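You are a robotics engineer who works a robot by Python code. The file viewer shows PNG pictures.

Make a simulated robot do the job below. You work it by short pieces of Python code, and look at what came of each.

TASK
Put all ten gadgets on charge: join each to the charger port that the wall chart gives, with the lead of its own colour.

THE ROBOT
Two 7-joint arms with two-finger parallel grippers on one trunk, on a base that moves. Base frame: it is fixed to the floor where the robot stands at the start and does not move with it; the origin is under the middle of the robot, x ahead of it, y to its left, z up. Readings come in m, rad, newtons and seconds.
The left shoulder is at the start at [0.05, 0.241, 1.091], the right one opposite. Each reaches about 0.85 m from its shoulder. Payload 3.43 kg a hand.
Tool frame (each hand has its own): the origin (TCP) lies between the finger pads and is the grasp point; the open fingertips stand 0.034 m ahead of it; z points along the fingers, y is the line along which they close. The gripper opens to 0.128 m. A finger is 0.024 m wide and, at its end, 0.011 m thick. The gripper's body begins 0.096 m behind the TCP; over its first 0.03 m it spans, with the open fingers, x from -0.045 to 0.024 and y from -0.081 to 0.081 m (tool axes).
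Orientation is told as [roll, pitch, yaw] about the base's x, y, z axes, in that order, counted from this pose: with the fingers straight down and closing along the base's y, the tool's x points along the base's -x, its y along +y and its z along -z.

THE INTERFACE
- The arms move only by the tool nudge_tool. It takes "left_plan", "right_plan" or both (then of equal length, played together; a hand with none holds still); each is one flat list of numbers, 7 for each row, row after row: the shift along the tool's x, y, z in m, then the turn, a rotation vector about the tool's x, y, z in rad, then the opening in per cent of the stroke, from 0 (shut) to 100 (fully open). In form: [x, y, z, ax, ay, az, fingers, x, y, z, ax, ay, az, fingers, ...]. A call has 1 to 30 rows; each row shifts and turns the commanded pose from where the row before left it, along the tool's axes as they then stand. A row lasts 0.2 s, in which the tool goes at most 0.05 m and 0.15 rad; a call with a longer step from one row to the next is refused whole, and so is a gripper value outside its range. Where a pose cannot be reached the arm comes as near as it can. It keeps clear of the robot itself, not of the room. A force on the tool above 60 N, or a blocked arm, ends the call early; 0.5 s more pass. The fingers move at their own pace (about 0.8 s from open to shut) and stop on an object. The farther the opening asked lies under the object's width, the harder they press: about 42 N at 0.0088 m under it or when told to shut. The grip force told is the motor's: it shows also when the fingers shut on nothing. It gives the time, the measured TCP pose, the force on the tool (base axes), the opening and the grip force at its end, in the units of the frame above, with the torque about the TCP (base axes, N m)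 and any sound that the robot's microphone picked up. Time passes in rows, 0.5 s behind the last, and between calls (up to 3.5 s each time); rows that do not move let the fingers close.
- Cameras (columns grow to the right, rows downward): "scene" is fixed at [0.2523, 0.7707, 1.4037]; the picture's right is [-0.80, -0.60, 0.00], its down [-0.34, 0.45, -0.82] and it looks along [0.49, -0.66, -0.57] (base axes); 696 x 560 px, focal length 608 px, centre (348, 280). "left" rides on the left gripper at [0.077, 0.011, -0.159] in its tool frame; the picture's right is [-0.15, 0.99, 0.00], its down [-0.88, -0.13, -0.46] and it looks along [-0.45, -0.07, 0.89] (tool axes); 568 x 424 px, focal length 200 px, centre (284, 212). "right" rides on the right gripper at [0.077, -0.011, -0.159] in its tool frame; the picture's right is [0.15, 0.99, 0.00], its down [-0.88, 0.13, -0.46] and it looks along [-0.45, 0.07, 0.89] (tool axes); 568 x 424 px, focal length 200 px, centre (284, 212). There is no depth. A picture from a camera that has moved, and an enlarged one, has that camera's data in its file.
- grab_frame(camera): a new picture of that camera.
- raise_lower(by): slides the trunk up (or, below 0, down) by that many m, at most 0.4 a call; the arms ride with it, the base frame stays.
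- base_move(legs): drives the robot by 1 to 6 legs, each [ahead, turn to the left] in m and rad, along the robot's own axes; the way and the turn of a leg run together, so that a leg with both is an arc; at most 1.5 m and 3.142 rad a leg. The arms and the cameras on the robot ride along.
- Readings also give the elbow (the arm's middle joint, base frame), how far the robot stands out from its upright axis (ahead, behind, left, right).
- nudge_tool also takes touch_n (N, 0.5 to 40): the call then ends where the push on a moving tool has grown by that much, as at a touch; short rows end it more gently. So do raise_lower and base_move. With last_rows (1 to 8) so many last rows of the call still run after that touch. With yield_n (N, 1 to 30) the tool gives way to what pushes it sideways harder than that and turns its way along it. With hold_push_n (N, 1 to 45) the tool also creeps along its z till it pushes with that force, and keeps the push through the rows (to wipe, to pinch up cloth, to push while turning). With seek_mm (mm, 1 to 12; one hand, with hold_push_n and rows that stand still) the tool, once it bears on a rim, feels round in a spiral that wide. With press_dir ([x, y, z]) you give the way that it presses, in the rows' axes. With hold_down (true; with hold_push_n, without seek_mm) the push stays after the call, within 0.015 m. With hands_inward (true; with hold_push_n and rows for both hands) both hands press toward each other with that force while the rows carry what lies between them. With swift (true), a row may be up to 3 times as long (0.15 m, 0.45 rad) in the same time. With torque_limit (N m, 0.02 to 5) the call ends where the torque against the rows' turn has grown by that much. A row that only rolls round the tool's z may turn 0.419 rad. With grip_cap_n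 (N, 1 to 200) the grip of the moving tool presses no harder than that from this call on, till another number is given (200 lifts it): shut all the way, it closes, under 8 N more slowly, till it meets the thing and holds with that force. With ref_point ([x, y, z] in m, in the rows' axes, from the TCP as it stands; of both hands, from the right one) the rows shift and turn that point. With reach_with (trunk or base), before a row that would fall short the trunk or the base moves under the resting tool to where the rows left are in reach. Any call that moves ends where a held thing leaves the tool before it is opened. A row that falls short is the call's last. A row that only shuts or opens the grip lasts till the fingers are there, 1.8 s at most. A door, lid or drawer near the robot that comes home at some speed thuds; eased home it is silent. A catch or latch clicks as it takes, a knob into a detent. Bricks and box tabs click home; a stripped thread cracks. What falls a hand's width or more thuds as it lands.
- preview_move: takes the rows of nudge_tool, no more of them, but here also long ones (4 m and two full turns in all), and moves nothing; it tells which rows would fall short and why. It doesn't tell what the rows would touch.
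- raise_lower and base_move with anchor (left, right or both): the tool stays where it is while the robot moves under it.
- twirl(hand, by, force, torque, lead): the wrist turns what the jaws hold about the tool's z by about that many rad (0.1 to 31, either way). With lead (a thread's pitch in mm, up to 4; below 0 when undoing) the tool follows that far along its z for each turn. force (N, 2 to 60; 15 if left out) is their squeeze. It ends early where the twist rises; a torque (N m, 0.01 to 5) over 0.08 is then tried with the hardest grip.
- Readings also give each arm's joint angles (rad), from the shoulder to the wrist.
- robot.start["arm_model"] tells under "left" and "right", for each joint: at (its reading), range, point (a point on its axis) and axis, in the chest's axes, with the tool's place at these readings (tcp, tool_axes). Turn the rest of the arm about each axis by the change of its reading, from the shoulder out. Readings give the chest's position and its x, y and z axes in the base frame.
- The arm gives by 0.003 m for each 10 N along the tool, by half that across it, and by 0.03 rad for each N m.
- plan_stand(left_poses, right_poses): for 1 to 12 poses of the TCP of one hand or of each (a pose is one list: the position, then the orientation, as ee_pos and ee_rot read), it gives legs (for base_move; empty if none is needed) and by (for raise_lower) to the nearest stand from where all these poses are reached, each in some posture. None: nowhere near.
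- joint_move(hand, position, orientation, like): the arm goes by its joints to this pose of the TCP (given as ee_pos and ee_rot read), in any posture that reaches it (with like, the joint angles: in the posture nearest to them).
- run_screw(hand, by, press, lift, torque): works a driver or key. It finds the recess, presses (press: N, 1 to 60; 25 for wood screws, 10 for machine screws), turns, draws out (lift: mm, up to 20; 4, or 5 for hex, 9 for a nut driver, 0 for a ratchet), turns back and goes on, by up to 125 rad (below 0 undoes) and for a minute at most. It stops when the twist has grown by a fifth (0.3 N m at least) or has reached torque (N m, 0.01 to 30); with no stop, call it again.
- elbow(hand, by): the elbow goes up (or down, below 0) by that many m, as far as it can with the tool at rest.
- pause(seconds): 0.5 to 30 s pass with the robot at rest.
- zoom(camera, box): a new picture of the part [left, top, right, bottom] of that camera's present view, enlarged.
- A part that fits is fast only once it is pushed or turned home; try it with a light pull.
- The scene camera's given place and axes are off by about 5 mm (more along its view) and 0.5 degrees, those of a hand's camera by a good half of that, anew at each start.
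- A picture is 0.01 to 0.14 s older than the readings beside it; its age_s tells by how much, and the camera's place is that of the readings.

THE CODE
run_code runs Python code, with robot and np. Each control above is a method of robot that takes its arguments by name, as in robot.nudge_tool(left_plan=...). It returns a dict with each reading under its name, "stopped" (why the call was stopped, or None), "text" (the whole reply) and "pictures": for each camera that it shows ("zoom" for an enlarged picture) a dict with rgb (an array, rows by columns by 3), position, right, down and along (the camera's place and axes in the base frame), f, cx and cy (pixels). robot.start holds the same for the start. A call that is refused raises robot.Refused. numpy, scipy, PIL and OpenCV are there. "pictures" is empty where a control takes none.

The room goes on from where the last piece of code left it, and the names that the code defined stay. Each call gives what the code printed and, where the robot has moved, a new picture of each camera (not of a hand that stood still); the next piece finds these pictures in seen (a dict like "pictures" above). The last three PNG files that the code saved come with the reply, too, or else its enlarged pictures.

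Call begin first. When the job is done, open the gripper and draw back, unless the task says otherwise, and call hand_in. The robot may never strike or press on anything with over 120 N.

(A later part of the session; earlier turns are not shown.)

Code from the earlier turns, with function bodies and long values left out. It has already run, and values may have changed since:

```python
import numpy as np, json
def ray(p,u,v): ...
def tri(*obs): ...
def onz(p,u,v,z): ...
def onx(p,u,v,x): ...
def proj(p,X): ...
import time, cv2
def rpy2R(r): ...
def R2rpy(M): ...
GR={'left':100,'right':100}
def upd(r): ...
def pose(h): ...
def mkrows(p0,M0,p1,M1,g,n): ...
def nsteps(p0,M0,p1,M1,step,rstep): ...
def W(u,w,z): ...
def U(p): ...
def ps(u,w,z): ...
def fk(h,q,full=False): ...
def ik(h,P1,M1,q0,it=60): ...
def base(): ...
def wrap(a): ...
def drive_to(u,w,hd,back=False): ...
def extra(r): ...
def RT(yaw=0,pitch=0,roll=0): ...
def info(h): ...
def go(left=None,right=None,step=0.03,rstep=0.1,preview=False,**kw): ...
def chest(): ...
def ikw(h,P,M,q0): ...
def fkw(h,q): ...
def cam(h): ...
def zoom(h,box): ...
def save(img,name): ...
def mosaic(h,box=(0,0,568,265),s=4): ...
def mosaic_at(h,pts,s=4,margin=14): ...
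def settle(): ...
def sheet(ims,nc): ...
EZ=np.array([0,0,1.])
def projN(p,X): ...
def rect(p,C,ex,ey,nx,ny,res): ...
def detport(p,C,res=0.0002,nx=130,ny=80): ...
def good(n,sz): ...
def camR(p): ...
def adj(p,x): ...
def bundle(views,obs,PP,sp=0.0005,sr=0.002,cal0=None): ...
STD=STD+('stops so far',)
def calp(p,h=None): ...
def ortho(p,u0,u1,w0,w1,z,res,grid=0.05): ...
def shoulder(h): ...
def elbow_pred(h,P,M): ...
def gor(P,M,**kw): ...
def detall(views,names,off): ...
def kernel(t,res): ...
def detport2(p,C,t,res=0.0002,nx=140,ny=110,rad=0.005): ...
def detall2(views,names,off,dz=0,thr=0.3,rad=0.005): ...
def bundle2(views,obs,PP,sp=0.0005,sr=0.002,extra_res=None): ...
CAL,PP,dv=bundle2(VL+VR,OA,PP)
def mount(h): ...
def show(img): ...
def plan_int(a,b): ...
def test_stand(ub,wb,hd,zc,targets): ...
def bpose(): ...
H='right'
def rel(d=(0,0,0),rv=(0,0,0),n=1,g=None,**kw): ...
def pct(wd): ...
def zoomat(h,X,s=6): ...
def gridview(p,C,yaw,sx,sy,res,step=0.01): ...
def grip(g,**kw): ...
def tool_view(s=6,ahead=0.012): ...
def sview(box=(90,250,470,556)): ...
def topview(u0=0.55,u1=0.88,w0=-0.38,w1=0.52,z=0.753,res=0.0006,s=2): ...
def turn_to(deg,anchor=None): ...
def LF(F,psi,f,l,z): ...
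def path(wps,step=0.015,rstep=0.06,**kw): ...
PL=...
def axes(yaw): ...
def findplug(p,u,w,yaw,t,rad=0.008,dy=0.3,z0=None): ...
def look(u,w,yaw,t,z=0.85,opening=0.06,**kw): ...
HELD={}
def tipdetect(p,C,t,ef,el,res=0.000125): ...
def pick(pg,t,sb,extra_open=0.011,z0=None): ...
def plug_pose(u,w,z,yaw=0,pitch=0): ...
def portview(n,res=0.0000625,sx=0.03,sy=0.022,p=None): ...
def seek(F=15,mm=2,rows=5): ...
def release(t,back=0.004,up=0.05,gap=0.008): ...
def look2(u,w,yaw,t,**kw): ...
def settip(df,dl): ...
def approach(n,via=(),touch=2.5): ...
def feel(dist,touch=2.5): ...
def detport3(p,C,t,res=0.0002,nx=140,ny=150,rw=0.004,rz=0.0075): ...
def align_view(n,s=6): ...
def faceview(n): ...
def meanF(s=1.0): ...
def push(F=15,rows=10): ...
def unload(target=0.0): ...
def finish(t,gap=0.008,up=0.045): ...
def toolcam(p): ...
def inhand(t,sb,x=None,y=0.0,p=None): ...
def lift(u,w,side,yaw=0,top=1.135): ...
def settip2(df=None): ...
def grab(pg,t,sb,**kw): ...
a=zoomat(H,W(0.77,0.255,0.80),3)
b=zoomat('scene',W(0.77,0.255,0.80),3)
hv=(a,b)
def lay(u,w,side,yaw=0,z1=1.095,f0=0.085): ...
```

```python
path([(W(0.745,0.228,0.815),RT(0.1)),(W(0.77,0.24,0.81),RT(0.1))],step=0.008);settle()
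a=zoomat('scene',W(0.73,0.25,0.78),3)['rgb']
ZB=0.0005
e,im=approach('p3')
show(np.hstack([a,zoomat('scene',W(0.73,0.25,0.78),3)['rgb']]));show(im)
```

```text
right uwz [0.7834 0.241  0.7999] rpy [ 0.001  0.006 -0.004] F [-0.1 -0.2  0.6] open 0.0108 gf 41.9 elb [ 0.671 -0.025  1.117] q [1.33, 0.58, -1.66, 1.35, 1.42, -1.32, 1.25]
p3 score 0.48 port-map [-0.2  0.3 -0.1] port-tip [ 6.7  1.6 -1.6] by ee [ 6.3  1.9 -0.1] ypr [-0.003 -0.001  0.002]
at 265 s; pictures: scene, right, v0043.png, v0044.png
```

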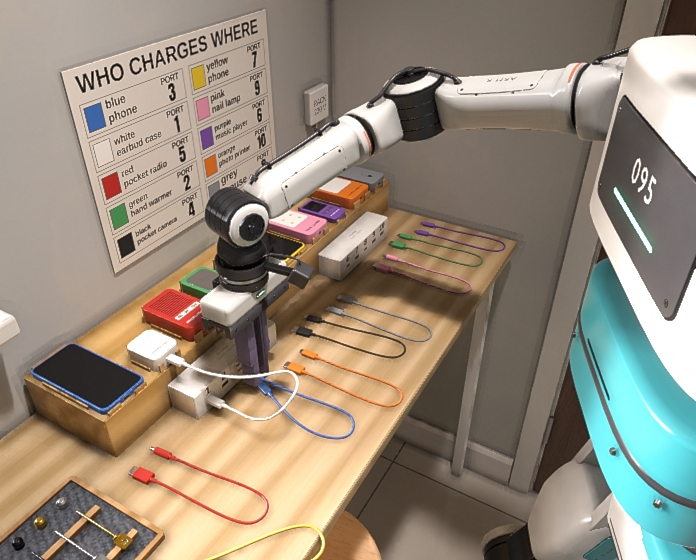

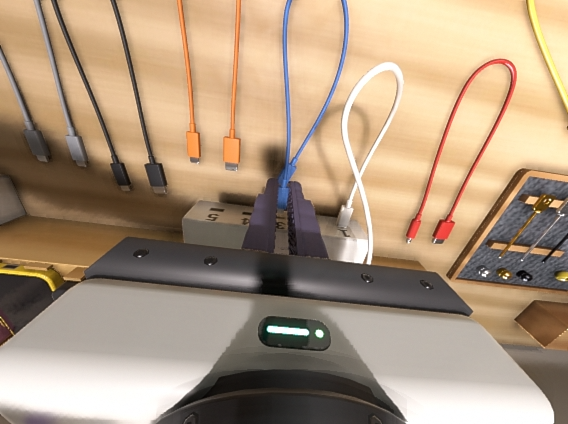

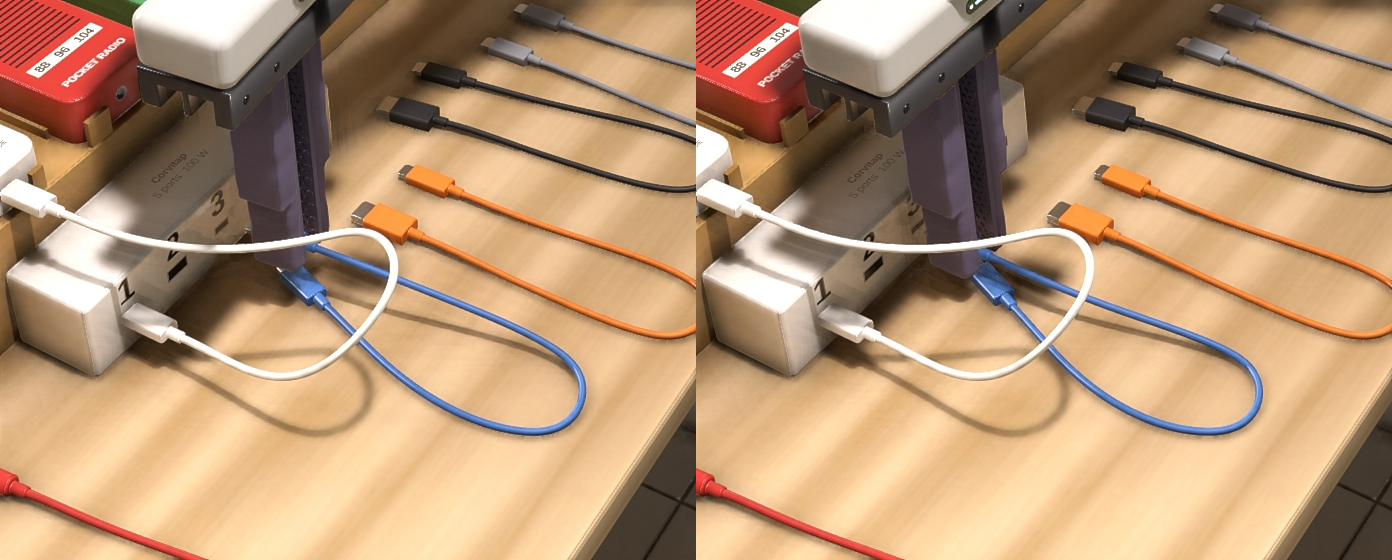

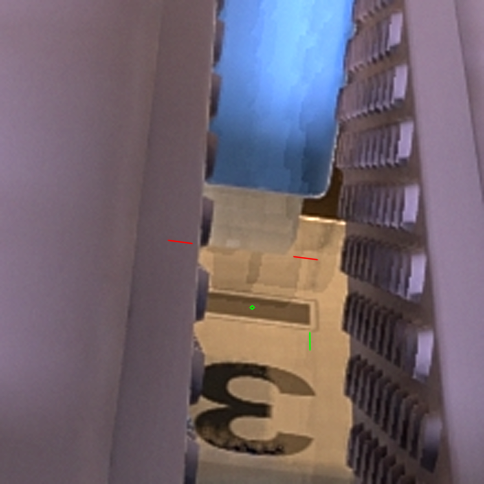

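```python
path([(W(0.772,0.243,0.83),RT(0.0)),(W(0.772,0.272,0.835),RT(0.1))],step=0.008);settle()
a=zoomat('scene',W(0.73,0.25,0.78),3)['rgb']
path([(W(0.772,0.243,0.81),RT(0.0))],step=0.008);settle()
show(np.hstack([a,zoomat('scene',W(0.73,0.25,0.78),3)['rgb']]))
```

```text
at 270 s; pictures: scene, right, v0045.png
```

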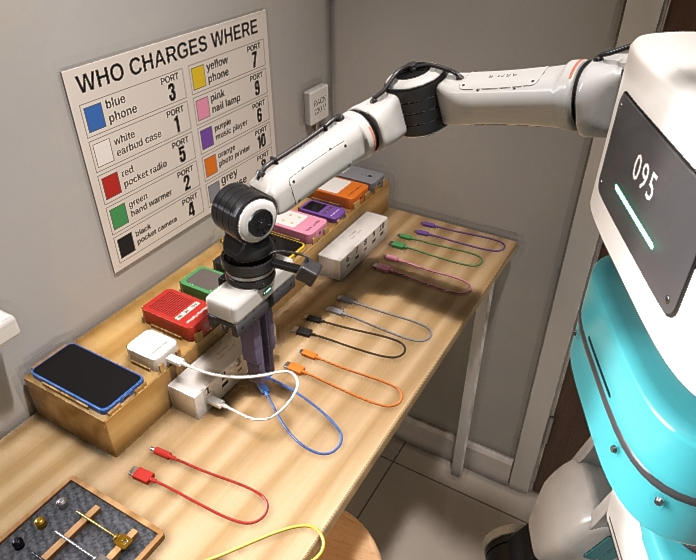

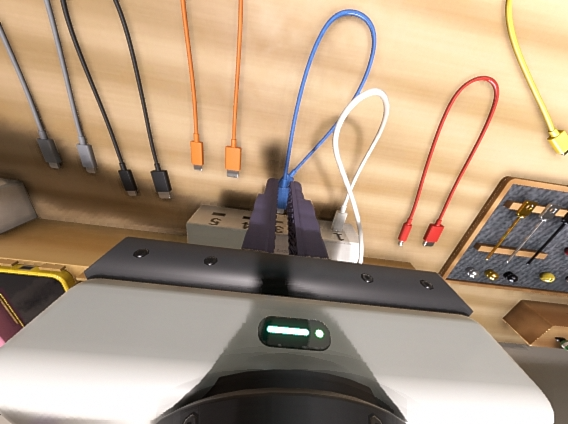

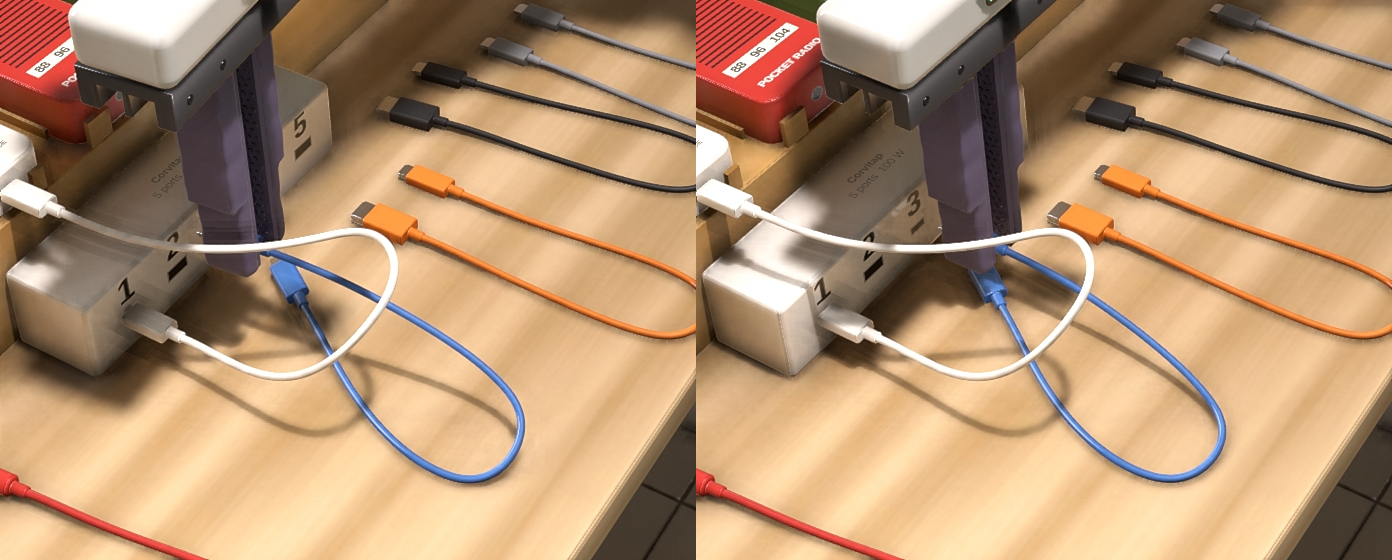

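```python
path([(W(0.765,0.208,0.805),RT(0.0))],step=0.008);settle()
C=W(0.765,0.22,0.755)
show(np.hstack([gridview(zoomat(H,C,4),C,0,0.12,0.10,0.0002),gridview(zoomat('scene',C,5),C,0,0.12,0.10,0.0002)]));info(H)
```

```text
right uwz [0.7644 0.2066 0.8048] rpy [ 0.004 -0.003 -0.004] F [-0.9 -0.4  1.2] open 0.0108 gf 42.1 elb [ 0.667 -0.065  1.121] q [1.31, 0.7, -1.66, 1.53, 1.38, -1.31, 1.3]
at 272 s; pictures: scene, right, v0046.png
```

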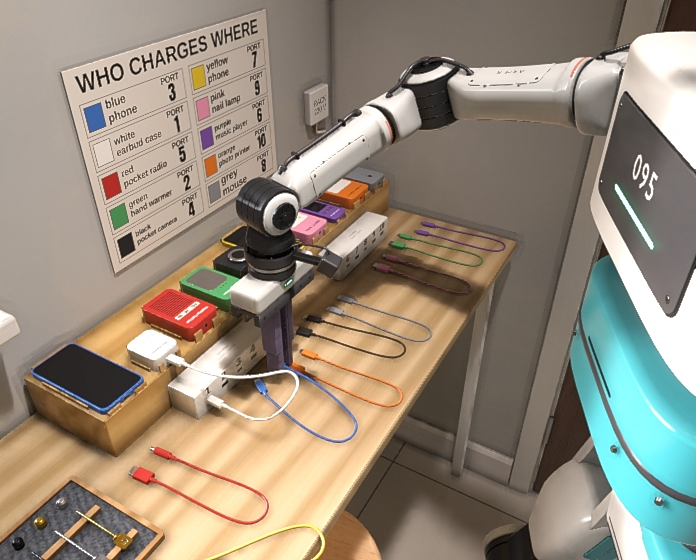

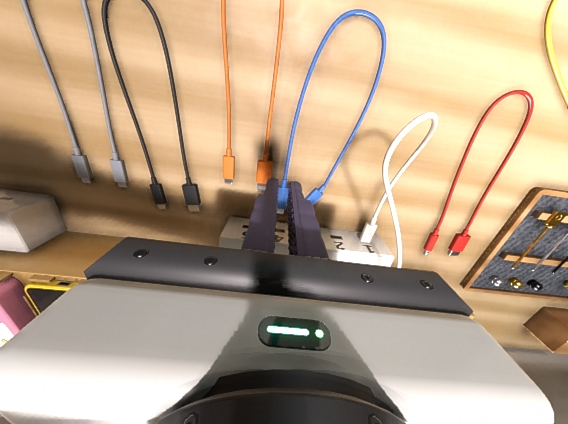

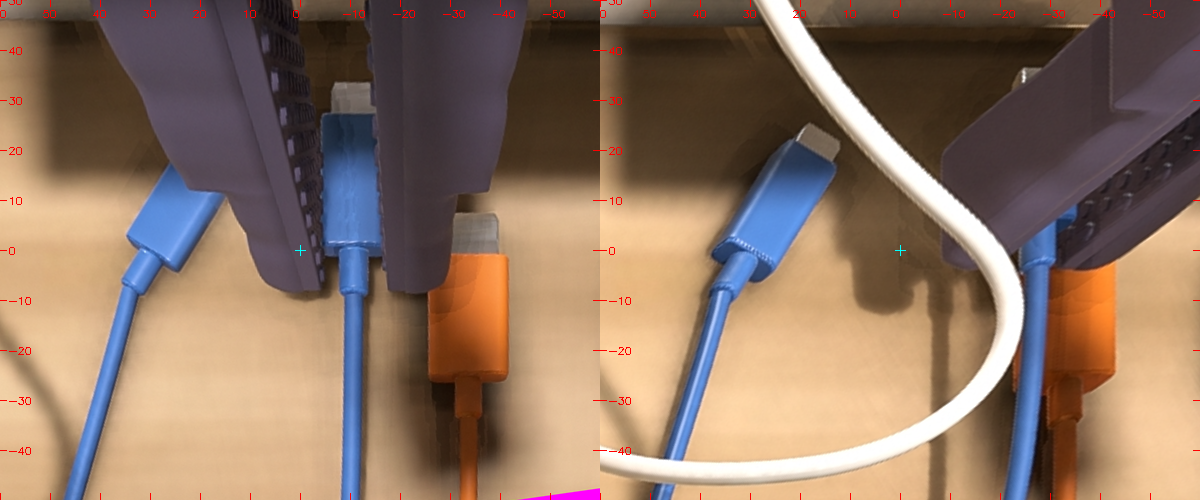

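```python
path([(W(0.776,0.2115,0.80),RT(0.0))],step=0.006);settle()
e=U(W(0.776,0.2115,0.7865)-pose(H)[0]);r=rel(e,n=10,touch_n=3);info(H)
r=rel((0,0.044,0),n=12,touch_n=5);info(H)
rel((0,-0.005,0),n=2);rel((0,0,0.015),n=2)
e,im=approach('p3')
C=W(0.775,0.26,0.755)
show(np.hstack([gridview(zoomat(H,C,4),C,0,0.12,0.0968,0.0002),im]))
```

```text
right uwz [0.7772 0.2107 0.789 ] rpy [0.002 0.001 0.005] F [-0.4 -0.4  0. ] open 0.0108 gf 42.0 elb [ 0.669 -0.055  1.115] q [1.31, 0.66, -1.68, 1.44, 1.4, -1.27, 1.25]
right uwz [0.7776 0.2554 0.7872] rpy [0.001 0.    0.003] F [ 0.4  0.1 -0.3] open 0.0108 gf 42.0 elb [ 0.669 -0.013  1.109] q [1.3, 0.53, -1.66, 1.32, 1.4, -1.3, 1.26]
right uwz [0.7809 0.2401 0.8002] rpy [-0.004  0.006 -0.004] F [-0.1  0.2  0.5] open 0.0108 gf 42.2 elb [ 0.674 -0.024  1.115] q [1.32, 0.57, -1.65, 1.35, 1.41, -1.32, 1.25]
p3 score 0.49 port-map [-0.7 -0.  -0.4] port-tip [7.1 2.2 0.5] by ee [ 8.8  3.  -0.4] ypr [-0.005 -0.002 -0.002]
Traceback (most recent call last):
  File "code68", line 8, in <module>
    show(np.hstack([gridview(zoomat(H,C,4),C,0,0.12,0.0968,0.0002),im]))
         ~~~~~~~~~^^^^^^^^^^^^^^^^^^^^^^^^^^^^^^^^^^^^^^^^^^^^^^^^^^^^^
ValueError: all the input array dimensions except for the concatenation axis must match exactly, but along dimension 0, the array at index 0 has size 483 and the array at index 1 has size 484
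at 282 s; pictures: scene, right, 423_zoom.png, 425_zoom.png
```

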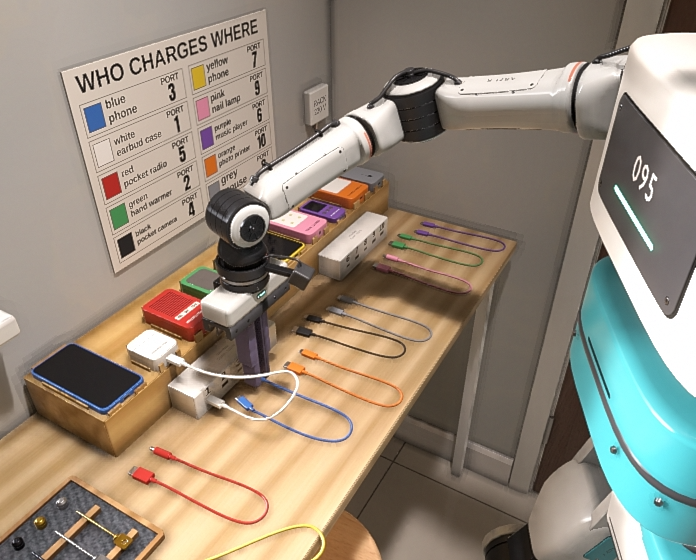

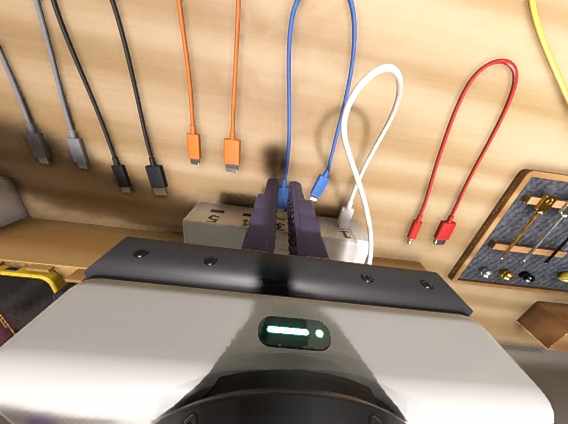

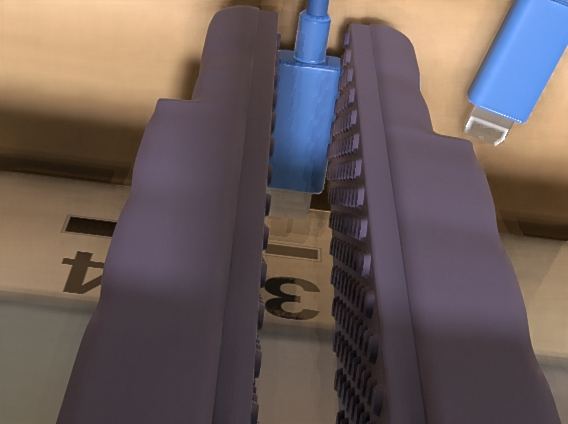

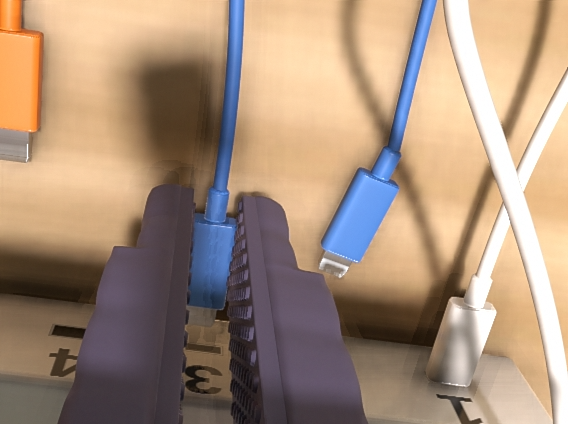

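```python
def hcat(*ims):
    Hh=max(i.shape[0] for i in ims);return np.hstack([np.pad(i,((0,Hh-i.shape[0]),(0,0),(0,0))) for i in ims])
def servo(n,it=4):
    zs=[];cum=0
    for k in range(it):
        e,ypr,im,sc=align_view(n);P,M=pose(H);ee=U(PP[n]-P-M@HELD['tip_t'])
        ok=sc>0.12 and abs(e[1]-ee[1])<0.0035
        zs+=[ee[2]+cum]+([e[2]+cum] if ok else [])
        dz=np.mean(zs)-cum+ZB;dw=e[1] if ok else ee[1]
        if k>0 and abs(dw)<0.00045 and abs(dz)<0.0005 or k==it-1: break
        du=float(np.clip(((e[0]+ee[0])/2 if ok else ee[0])-0.006,-0.002,0.002))
        rel((du,dw*0.85,dz),n=2);cum+=dz;settle()
    return im,ok,dw,dz
def insert(n,F=16,mm=2):
    P0=U(pose(H)[0]);r=seek(F,mm);snap='snap' in r['text']
    P,M=pose(H);print('advance',np.round((U(P)-P0)*1e3,1),'tip-port',np.round(U(P+M@HELD['tip_t']-PP[n])*1e3,1),'clock',r['clock']);info(H)
    return snap
im,ok,dw,dz=servo('p3')
snap=insert('p3') if ok and abs(dw)<0.001 else None
print(snap);show(hcat(im,tool_view()['rgb']))
```

```text
p3 score 0.49 port-map [-0.7 -0.  -0.4] port-tip [7.1 2.2 0.5] by ee [ 8.8  3.  -0.4] ypr [-0.005 -0.002 -0.002]
p3 score 0.49 port-map [-0.5  1.1 -0.2] port-tip [ 5.6 -0.2 -1.6] by ee [ 5.1 -0.1 -2.2] ypr [-0.005 -0.003 -0.002]
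p3 score 0.46 port-map [-1.5  0.4 -0.8] port-tip [ 5.7 -0.  -0.6] by ee [ 5.3 -1.6  0.4] ypr [-0.007 -0.001 -0.001]
  >> the right tool went since the first touch: [0.0034, -0.0013, 0.0008]
advance [ 8.1 -2.7  1.8] tip-port [2.  0.5 0.8] clock 301.2
right uwz [0.7926 0.2421 0.8012] rpy [0.037 0.034 0.007] F [-9.5 -1.1 -2.3] open 0.0108 gf 41.6 elb [ 0.671 -0.029  1.107] q [1.28, 0.58, -1.57, 1.29, 1.43, -1.33, 1.15]
False
at 301 s; pictures: scene, right, v0047.png
```

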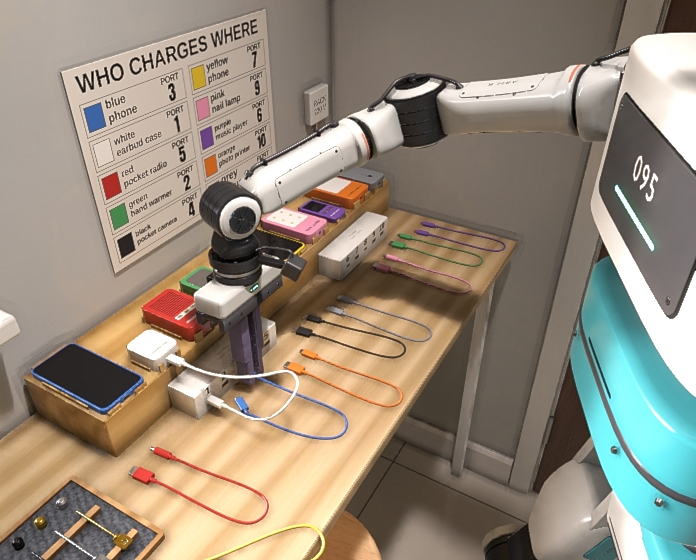

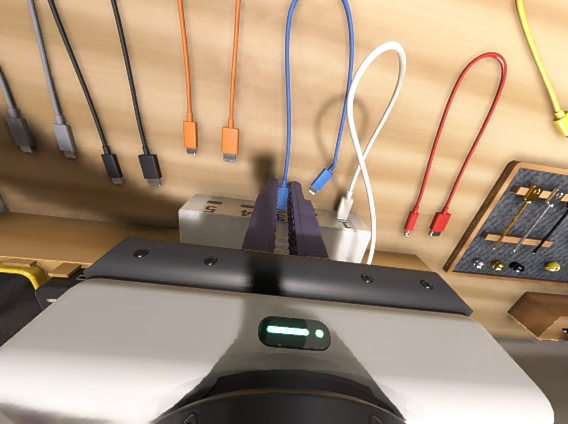

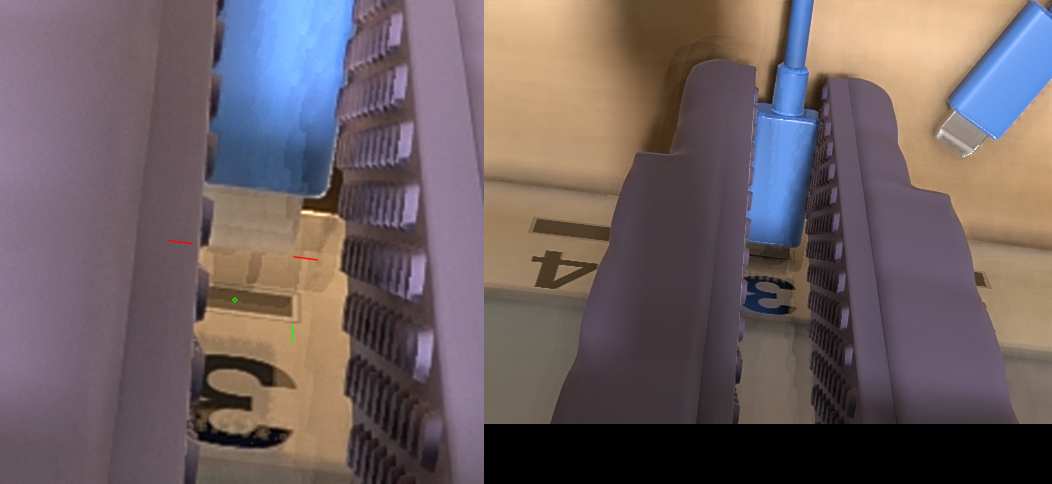

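```python
def home(n,F=16,rows=12):
    P0=U(pose(H)[0]);r=push(F,rows);snap='snap' in r['text']
    P,M=pose(H);print('advance',np.round((U(P)-P0)*1e3,1),'tip-port',np.round(U(P+M@HELD['tip_t']-PP[n])*1e3,1),'clock',r['clock'],'snap',snap);info(H)
    return snap
snap=home('p3');a=tool_view()['rgb']
if snap:
    finish('C')
    pg,im=look2(0.772,0.28,-0.5,'C',rad=0.014,dy=0.4,z=0.875,opening=0.05);show(hcat(a,im))
else: show(a)
```

```text
>> heard: snap
advance [ 3.9  0.3 -0.4] tip-port [5.5 0.2 0.1] clock 303.8 snap True
right uwz [0.7964 0.2423 0.8008] rpy [0.016 0.046 0.013] F [-16.9  -0.4  -0.2] open 0.0108 gf 42.0 elb [ 0.669 -0.022  1.106] q [1.28, 0.55, -1.57, 1.24, 1.44, -1.35, 1.13]
unloaded [-0.7 -0.4 -0.6] 4
unloaded [ 2.5 -0.2 -0.1] 4
pull test moved mm [-0.2 -0.1 -0.1]
unloaded [-0.1 -0.2 -0.1] 2
right uwz [0.7953 0.2432 0.8006] rpy [0.022 0.019 0.009] F [ 0.2 -0.1 -0.4] open 0.0108 gf 41.8 elb [ 0.669 -0.024  1.105] q [1.28, 0.56, -1.57, 1.28, 1.4, -1.34, 1.16]
plug [ 0.7786  0.2856 -0.57  ]
at 323 s; pictures: scene, right, v0048.png
```

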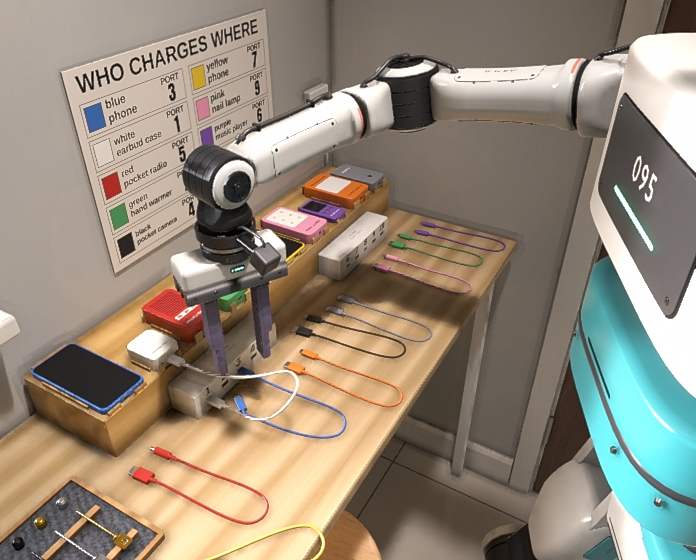

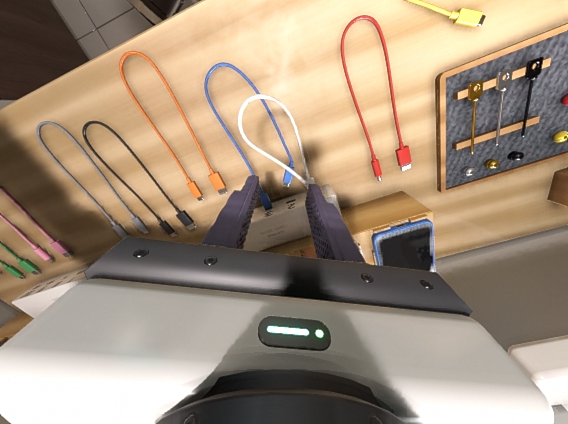

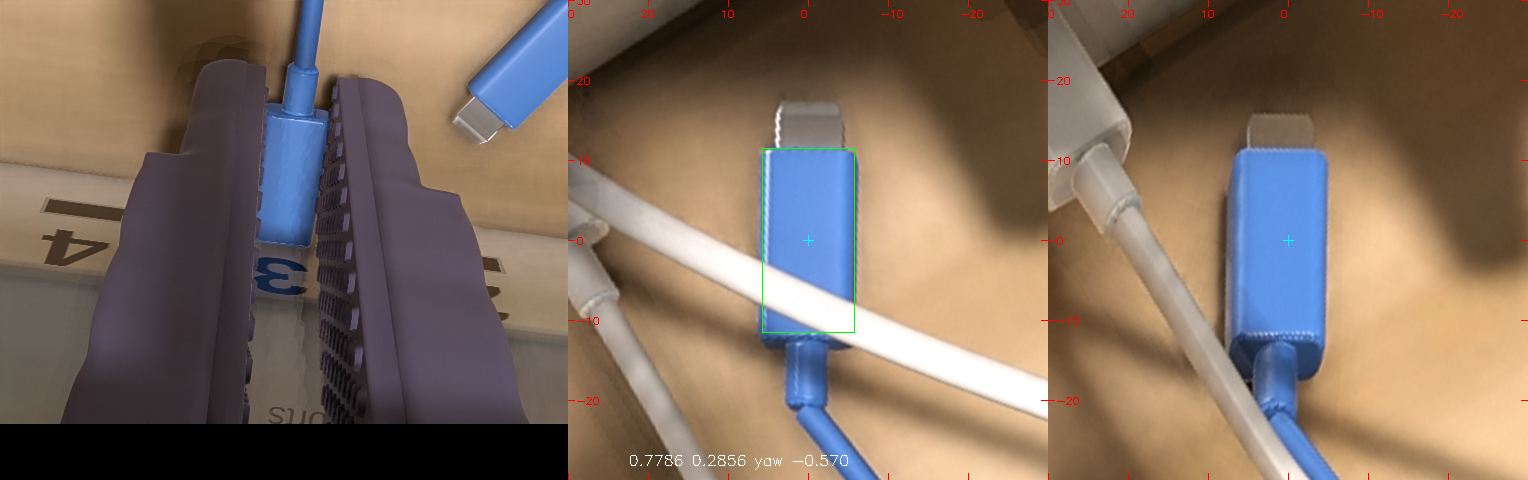

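```python
def pick(pg,t,sb,extra_open=0.011,via=None,zlow=0.797):
    u,w,yaw=pg;d=PL[t];ef,el=axes(yaw);C=W(u,w,0)-ef*(sb+0.012-d['l']/2)
    GR[H]=pct(d['w']+extra_open)
    if via is None: path([(C+EZ*0.81,RT(yaw))],step=0.015)
    else: path([(C+W(a,b,z),RT(yaw)) for a,b,z in via],step=0.01,touch_n=6)
    path([(C+EZ*zlow,RT(yaw))],step=0.005);settle()
    P,M=pose(H);e=U(C+EZ*0.789-P);r=rel(e,n=4,touch_n=4)
    if not r['stopped']: r=rel((0,0,-0.009),n=9,touch_n=2.5)
    P,M=pose(H);print('touch z',round(P[2],4),r['stopped'] is not None)
    if P[2]>0.7866: print('HIGH TOUCH');return None
    rel((0,0,0.0006));grip(0);settle();info(H)
    p=tool_view();P,M=pose(H)
    ef=-M[:,0].copy();ef[2]=0;ef/=np.linalg.norm(ef);el=np.cross(EZ,ef)
    HELD.clear();HELD.update(t=t,p=p,P=P,M=M,ef=ef,el=el,sb=sb)
    return cv2.resize(p['rgb'],(643,480))
STD=STD+('stopped in row',)
im=grab((0.7786,0.2842,-0.3),'C',0.007,extra_open=0.010,via=[(0,-0.012,0.87),(0,-0.012,0.798)])
show(im if im is not None else tool_view()['rgb']);show(zoomat('scene',W(0.76,0.28,0.78),4)['rgb'])
```

```text
touch z 0.7847 True
right uwz [0.7706 0.2867 0.7853] rpy [ 0.005  0.002 -0.299] F [-0.5 -0.2 -0.5] open 0.0106 gf 41.7 elb [0.665 0.016 1.096] q [1.25, 0.44, -1.58, 1.25, 1.34, -1.34, 1.58]
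tip_t [-0.026   0.      0.0303]
at 333 s; pictures: scene, right, v0049.png, v0050.png
```

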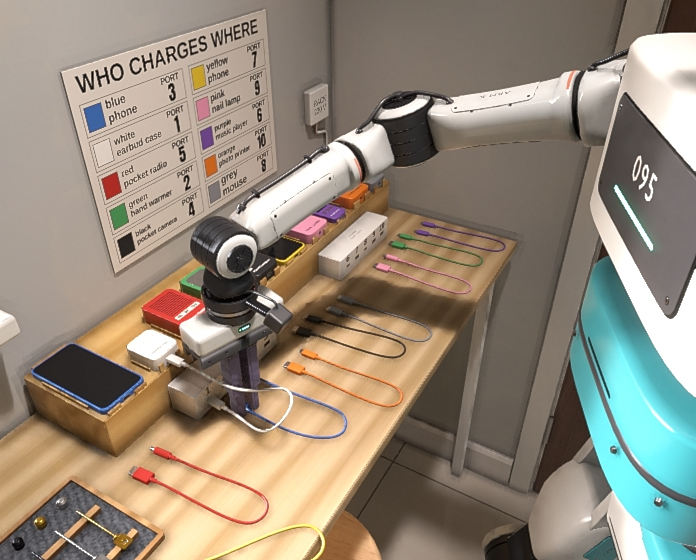

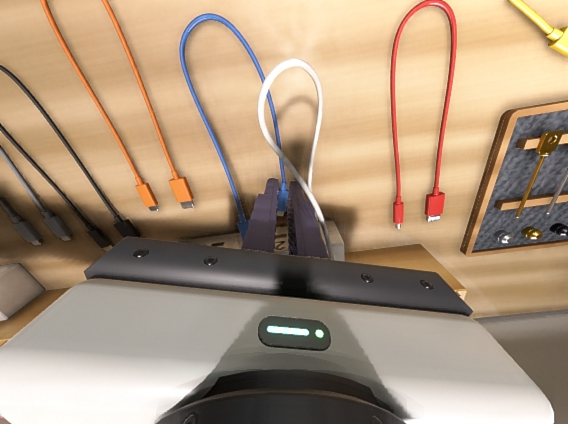

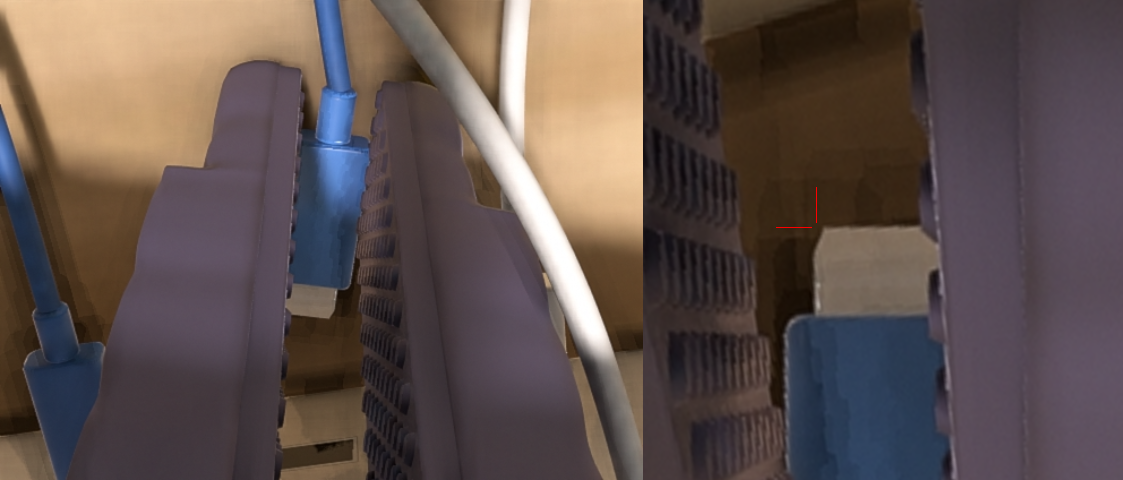

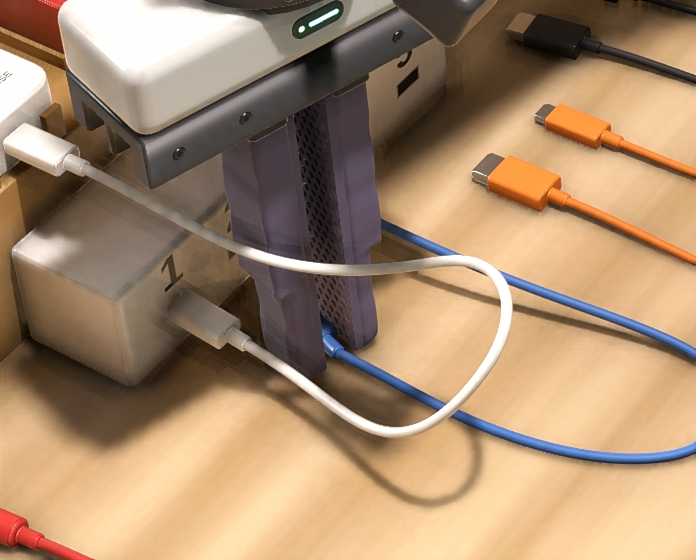

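```python
path([(W(0.765,0.275,0.81),RT(0)),(W(0.765,0.25,0.83),RT(0)),(W(0.77,0.25,0.905),RT(0))],step=0.012)
turn_to(40,'right')
e,im=approach('blue',[(W(0.78,0.33,0.91),RT(0.2)),(W(0.80,0.40,0.89),RT(0.05))])
im,ok,dw,dz=servo('blue');show(hcat(im,zoomat('scene',W(0.77,0.33,0.80),3)['rgb']))
```

```text
base [ 0.2249  0.1991 40.0825]
right uwz [0.8342 0.3986 0.8546] rpy [ 0.006  0.003 -0.   ] F [ 0.2 -0.3  0.2] open 0.0106 gf 42.0 elb [0.712 0.125 1.127] q [1.37, 0.49, -1.49, 1.0, 1.43, -1.46, 1.21]
blue score 0.67 port-map [-0.9 -0.2 -0.5] port-tip [ 6.3  0.5 -0.8] by ee [ 6.8  0.5 -0.9] ypr [-0.002  0.004 -0.   ]
blue score 0.67 port-map [-0.9 -0.2 -0.5] port-tip [ 6.3  0.5 -0.8] by ee [ 6.8  0.5 -0.9] ypr [-0.002  0.004 -0.   ]
blue score 0.61 port-map [-0.4 -0.6 -0.3] port-tip [ 5.7 -0.7  0.5] by ee [ 5.9 -1.1 -0.3] ypr [-0.002 -0.     0.001]
blue score 0.68 port-map [-0.7  0.5 -0.4] port-tip [ 6.4  0.9 -0.2] by ee [ 7.9  1.  -0.8] ypr [-0.002  0.    -0.001]
blue score 0.56 port-map [-0.4 -0.6 -0.2] port-tip [ 5.4 -0.2 -0.3] by ee [ 6.  -1.8  0.9] ypr [-0.004  0.003  0.003]
at 348 s; pictures: scene, right, left, v0051.png
```

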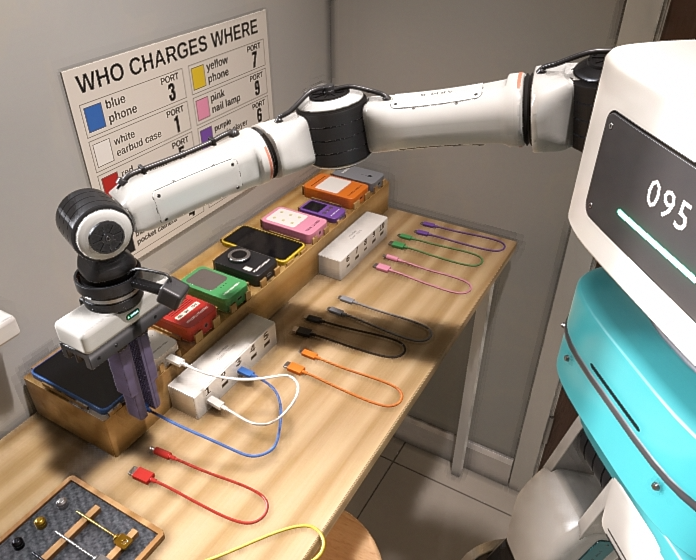

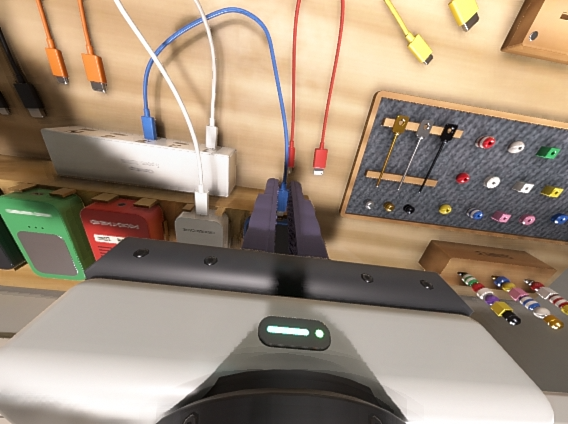

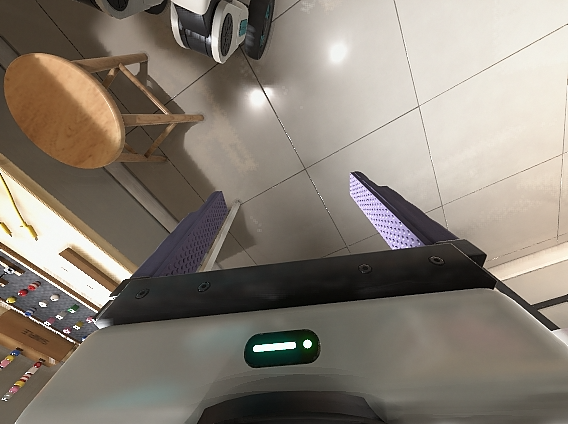

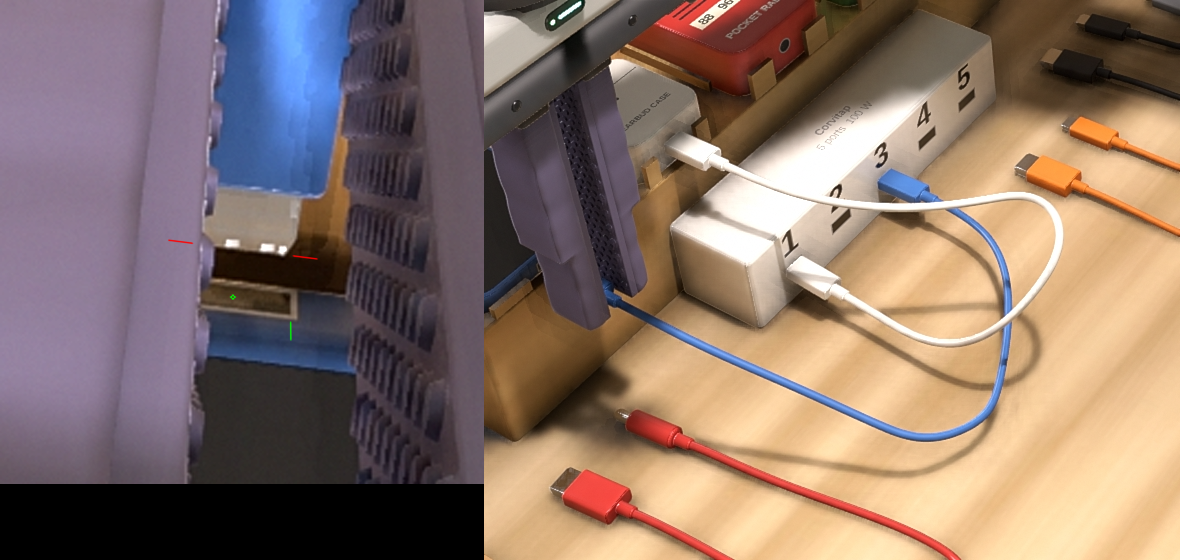

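```python
def tipdepth(n):
    P,M=pose(H);return U(P+M@HELD['tip_t']-PP[n])[0]
def plugin(n,F=16):
    snap=home(n,7,10);a=faceview(n)
    if not snap and tipdepth(n)>-0.0005: snap=home(n,F,12)
    return snap,a
snap,a=plugin('blue');b=tool_view()['rgb']
if snap: finish('C')
show(hcat(a,b,zoomat('scene',W(0.82,0.38,0.81),4)['rgb']))
```

```text
advance [3.4 0.4 0.1] tip-port [-2.9  2.3 -1.1] clock 350.1 snap False
right uwz [0.8384 0.4013 0.8529] rpy [0.005 0.015 0.004] F [-6.7  0.7 -0.1] open 0.0106 gf 42.0 elb [0.709 0.13  1.123] q [1.36, 0.47, -1.48, 0.94, 1.44, -1.46, 1.17]
at 350 s; pictures: scene, right, v0052.png
```

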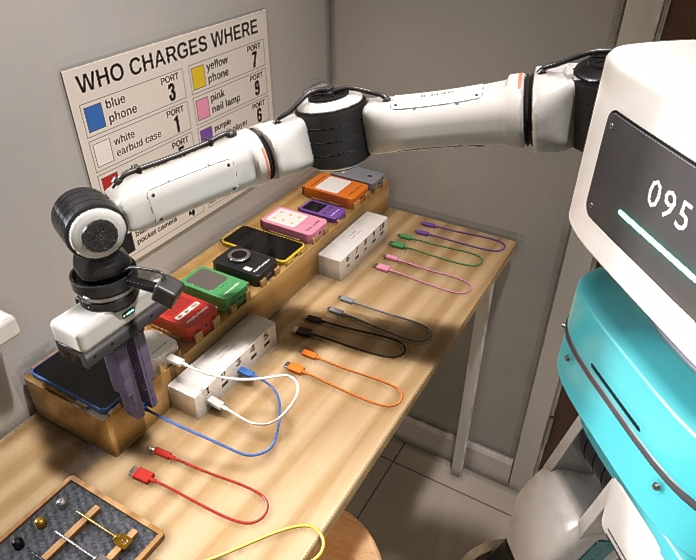

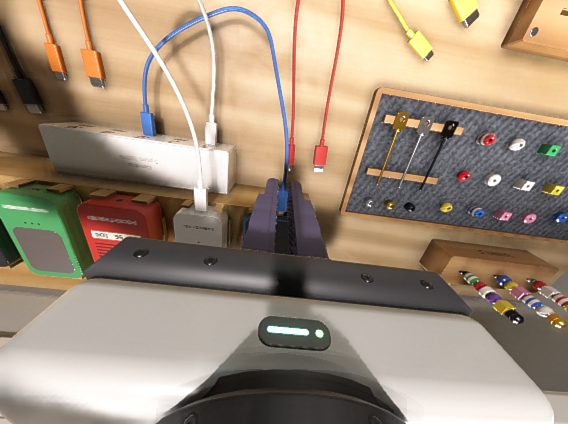

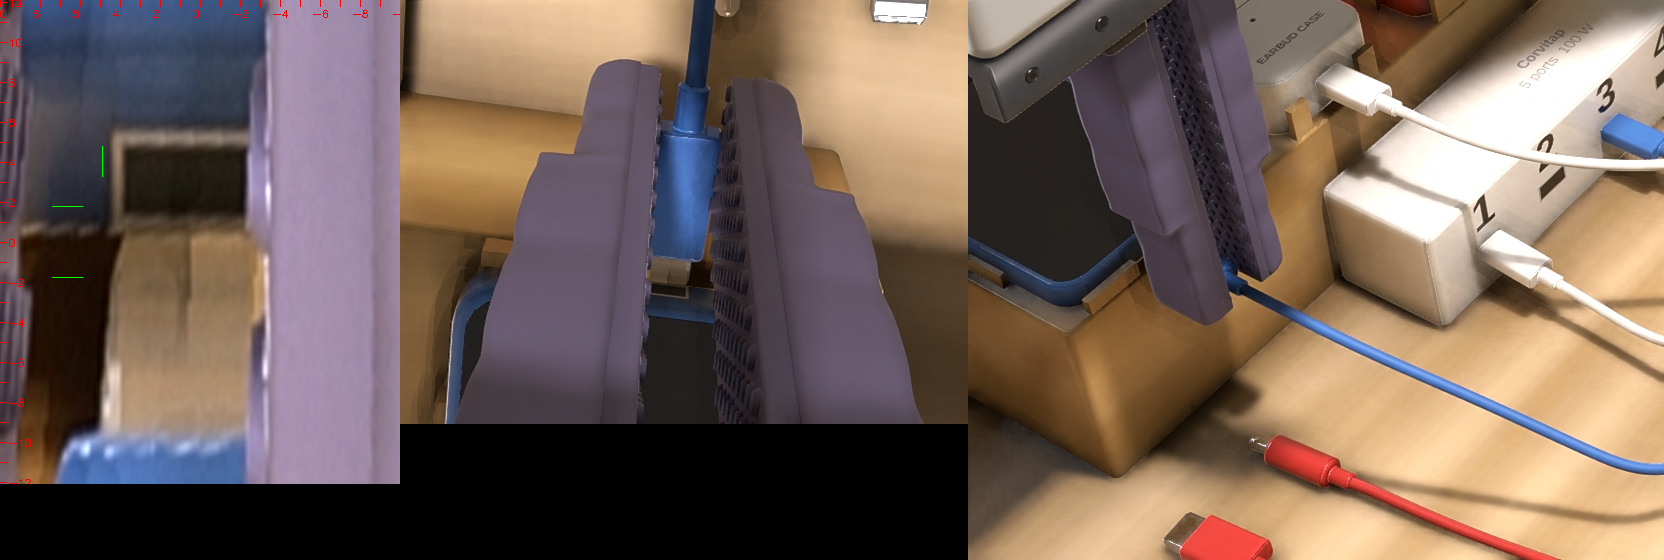

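```python
unload(0);rel((-0.001,-0.001,0.0005),n=2);settle();a=faceview('blue');info(H)
snap=insert('blue',16,1.5);b=faceview('blue')
if not snap and tipdepth('blue')>0: snap=home('blue')
show(hcat(a,b,tool_view()['rgb']))
```

```text
unloaded [ 0.1 -0.4  0. ] 1
right uwz [0.8371 0.3988 0.8532] rpy [0.012 0.007 0.004] F [-0.7  0.4  0.2] open 0.0106 gf 41.7 elb [0.713 0.126 1.126] q [1.36, 0.49, -1.48, 0.98, 1.43, -1.46, 1.19]
  >> the right tool went since the first touch: [-0.0003, 0.0011, -0.0009]
advance [ 2.1  1.1 -0.8] tip-port [-2.1  0.1 -1.6] clock 370.4
right uwz [0.8392 0.3998 0.8524] rpy [-0.018  0.016  0.003] F [-7.7 -2.6  2.7] open 0.0106 gf 41.8 elb [0.707 0.139 1.118] q [1.34, 0.44, -1.41, 0.91, 1.38, -1.51, 1.15]
at 370 s; pictures: scene, v0053.png
```

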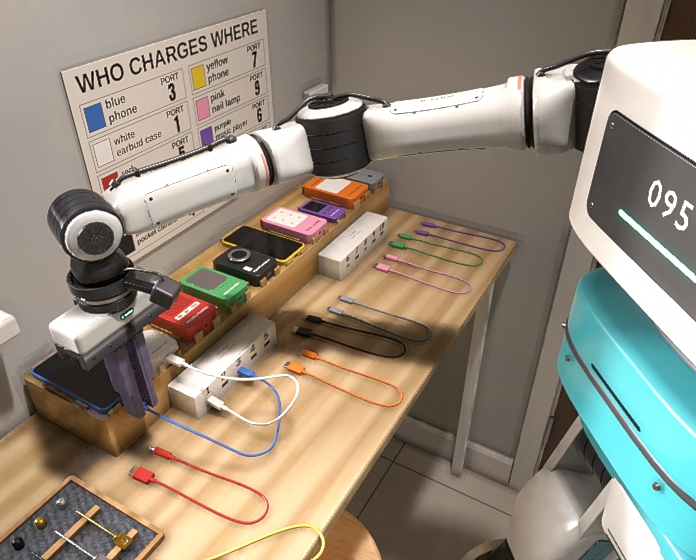

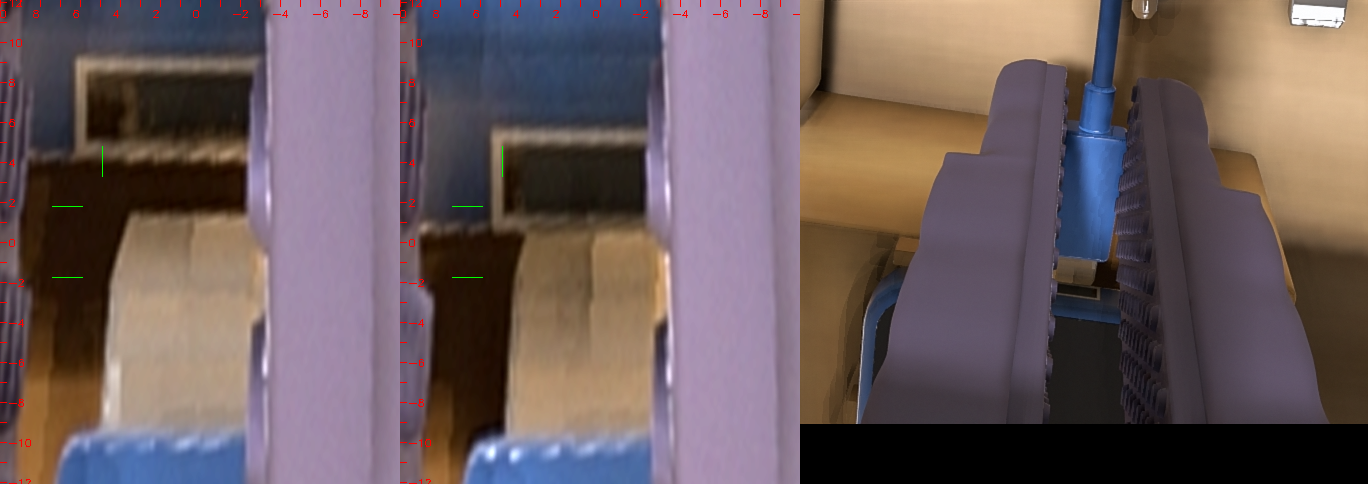

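```python
unload(0);rel((-0.002,0,0),n=2);rel((0,0,0.002),n=2);settle()
e,ypr,im,sc=align_view('blue')
if abs(e[1])>0.0004:
    rel((0,e[1]*0.7,0),n=2);settle();e,ypr,im,sc=align_view('blue')
a=faceview('blue');snap=home('blue',7,10);show(hcat(a,faceview('blue')))
```

```text
unloaded [-0.1 -0.1 -0.1] 1
blue score 0.69 port-map [-1.  -0.1 -0.6] port-tip [ 5.5  0.4 -1.7] by ee [ 6.7  0.2 -1.4] ypr [-0.005  0.002 -0.004]
advance [7.2 1.3 0.5] tip-port [0.2 1.2 1.8] clock 376.5 snap False
right uwz [0.8415 0.4004 0.8557] rpy [ 0.005  0.013 -0.001] F [-6.5 -1.6  2.7] open 0.0106 gf 42.2 elb [0.71  0.132 1.12 ] q [1.33, 0.47, -1.4, 0.94, 1.38, -1.5, 1.17]
at 377 s; pictures: scene, v0054.png
```

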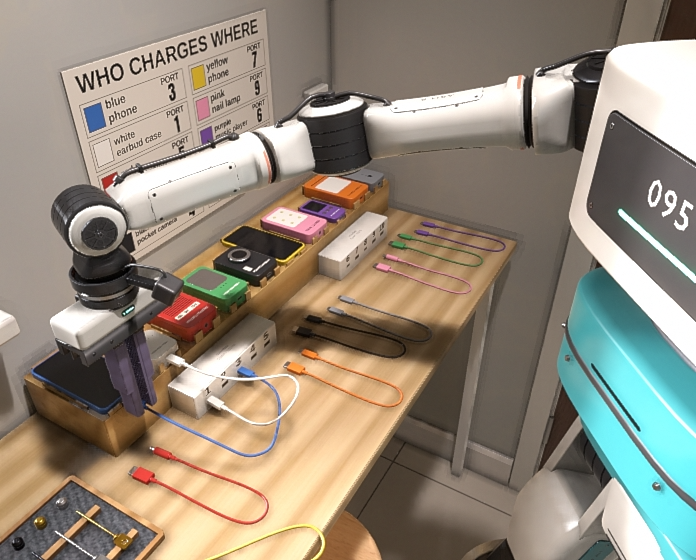

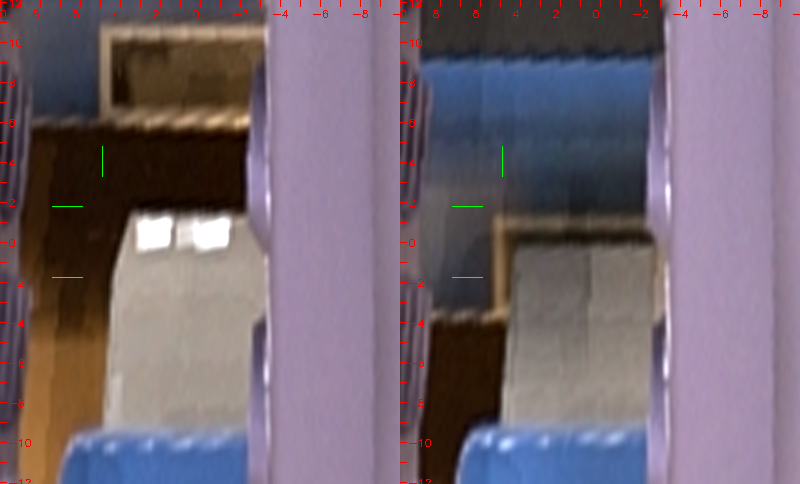

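```python
def unload(target=0.0):
    for k in range(5):
        F=meanF(0.6)
        if abs(F[0]-target)<1.2 and np.abs(F[1:]).max()<2.5: break
        d=np.clip([(F[0]-target)*0.0005,F[1]*0.0003,F[2]*0.0002],-0.007,0.007);rel(d,n=2)
    return F
def finish(t,gap=0.008,up=0.045):
    unload(0);P0=U(pose(H)[0])
    F=unload(2.8);print('pull test',np.round(F,1),'moved mm',np.round((U(pose(H)[0])-P0)*1e3,1))
    F=unload(0);print('rest',np.round(F,1))
    release(t,gap=gap,up=up)
snap=home('blue');a=tool_view()['rgb']
if snap:
    finish('C');GR[H]=pct(0.06)
    path([(W(0.80,0.38,0.93),RT()),(W(0.76,0.18,0.93),RT())],step=0.03)
show(hcat(a,zoomat('scene',W(0.80,0.35,0.80),3.5)['rgb']))
```

```text
>> heard: snap
advance [ 4.8 -0.6 -0.4] tip-port [4.5 0.6 1. ] clock 379.3 snap True
right uwz [0.8463 0.3998 0.8553] rpy [0.001 0.028 0.002] F [-15.   -3.    2.1] open 0.0106 gf 41.8 elb [0.704 0.143 1.119] q [1.34, 0.44, -1.39, 0.87, 1.39, -1.5, 1.12]
pull test [ 2.7  1.  -0.4] moved mm [-0.2 -1.5  0.5]
rest [ 0.3 -0.2  0.3]
at 393 s; pictures: scene, right, v0055.png
```

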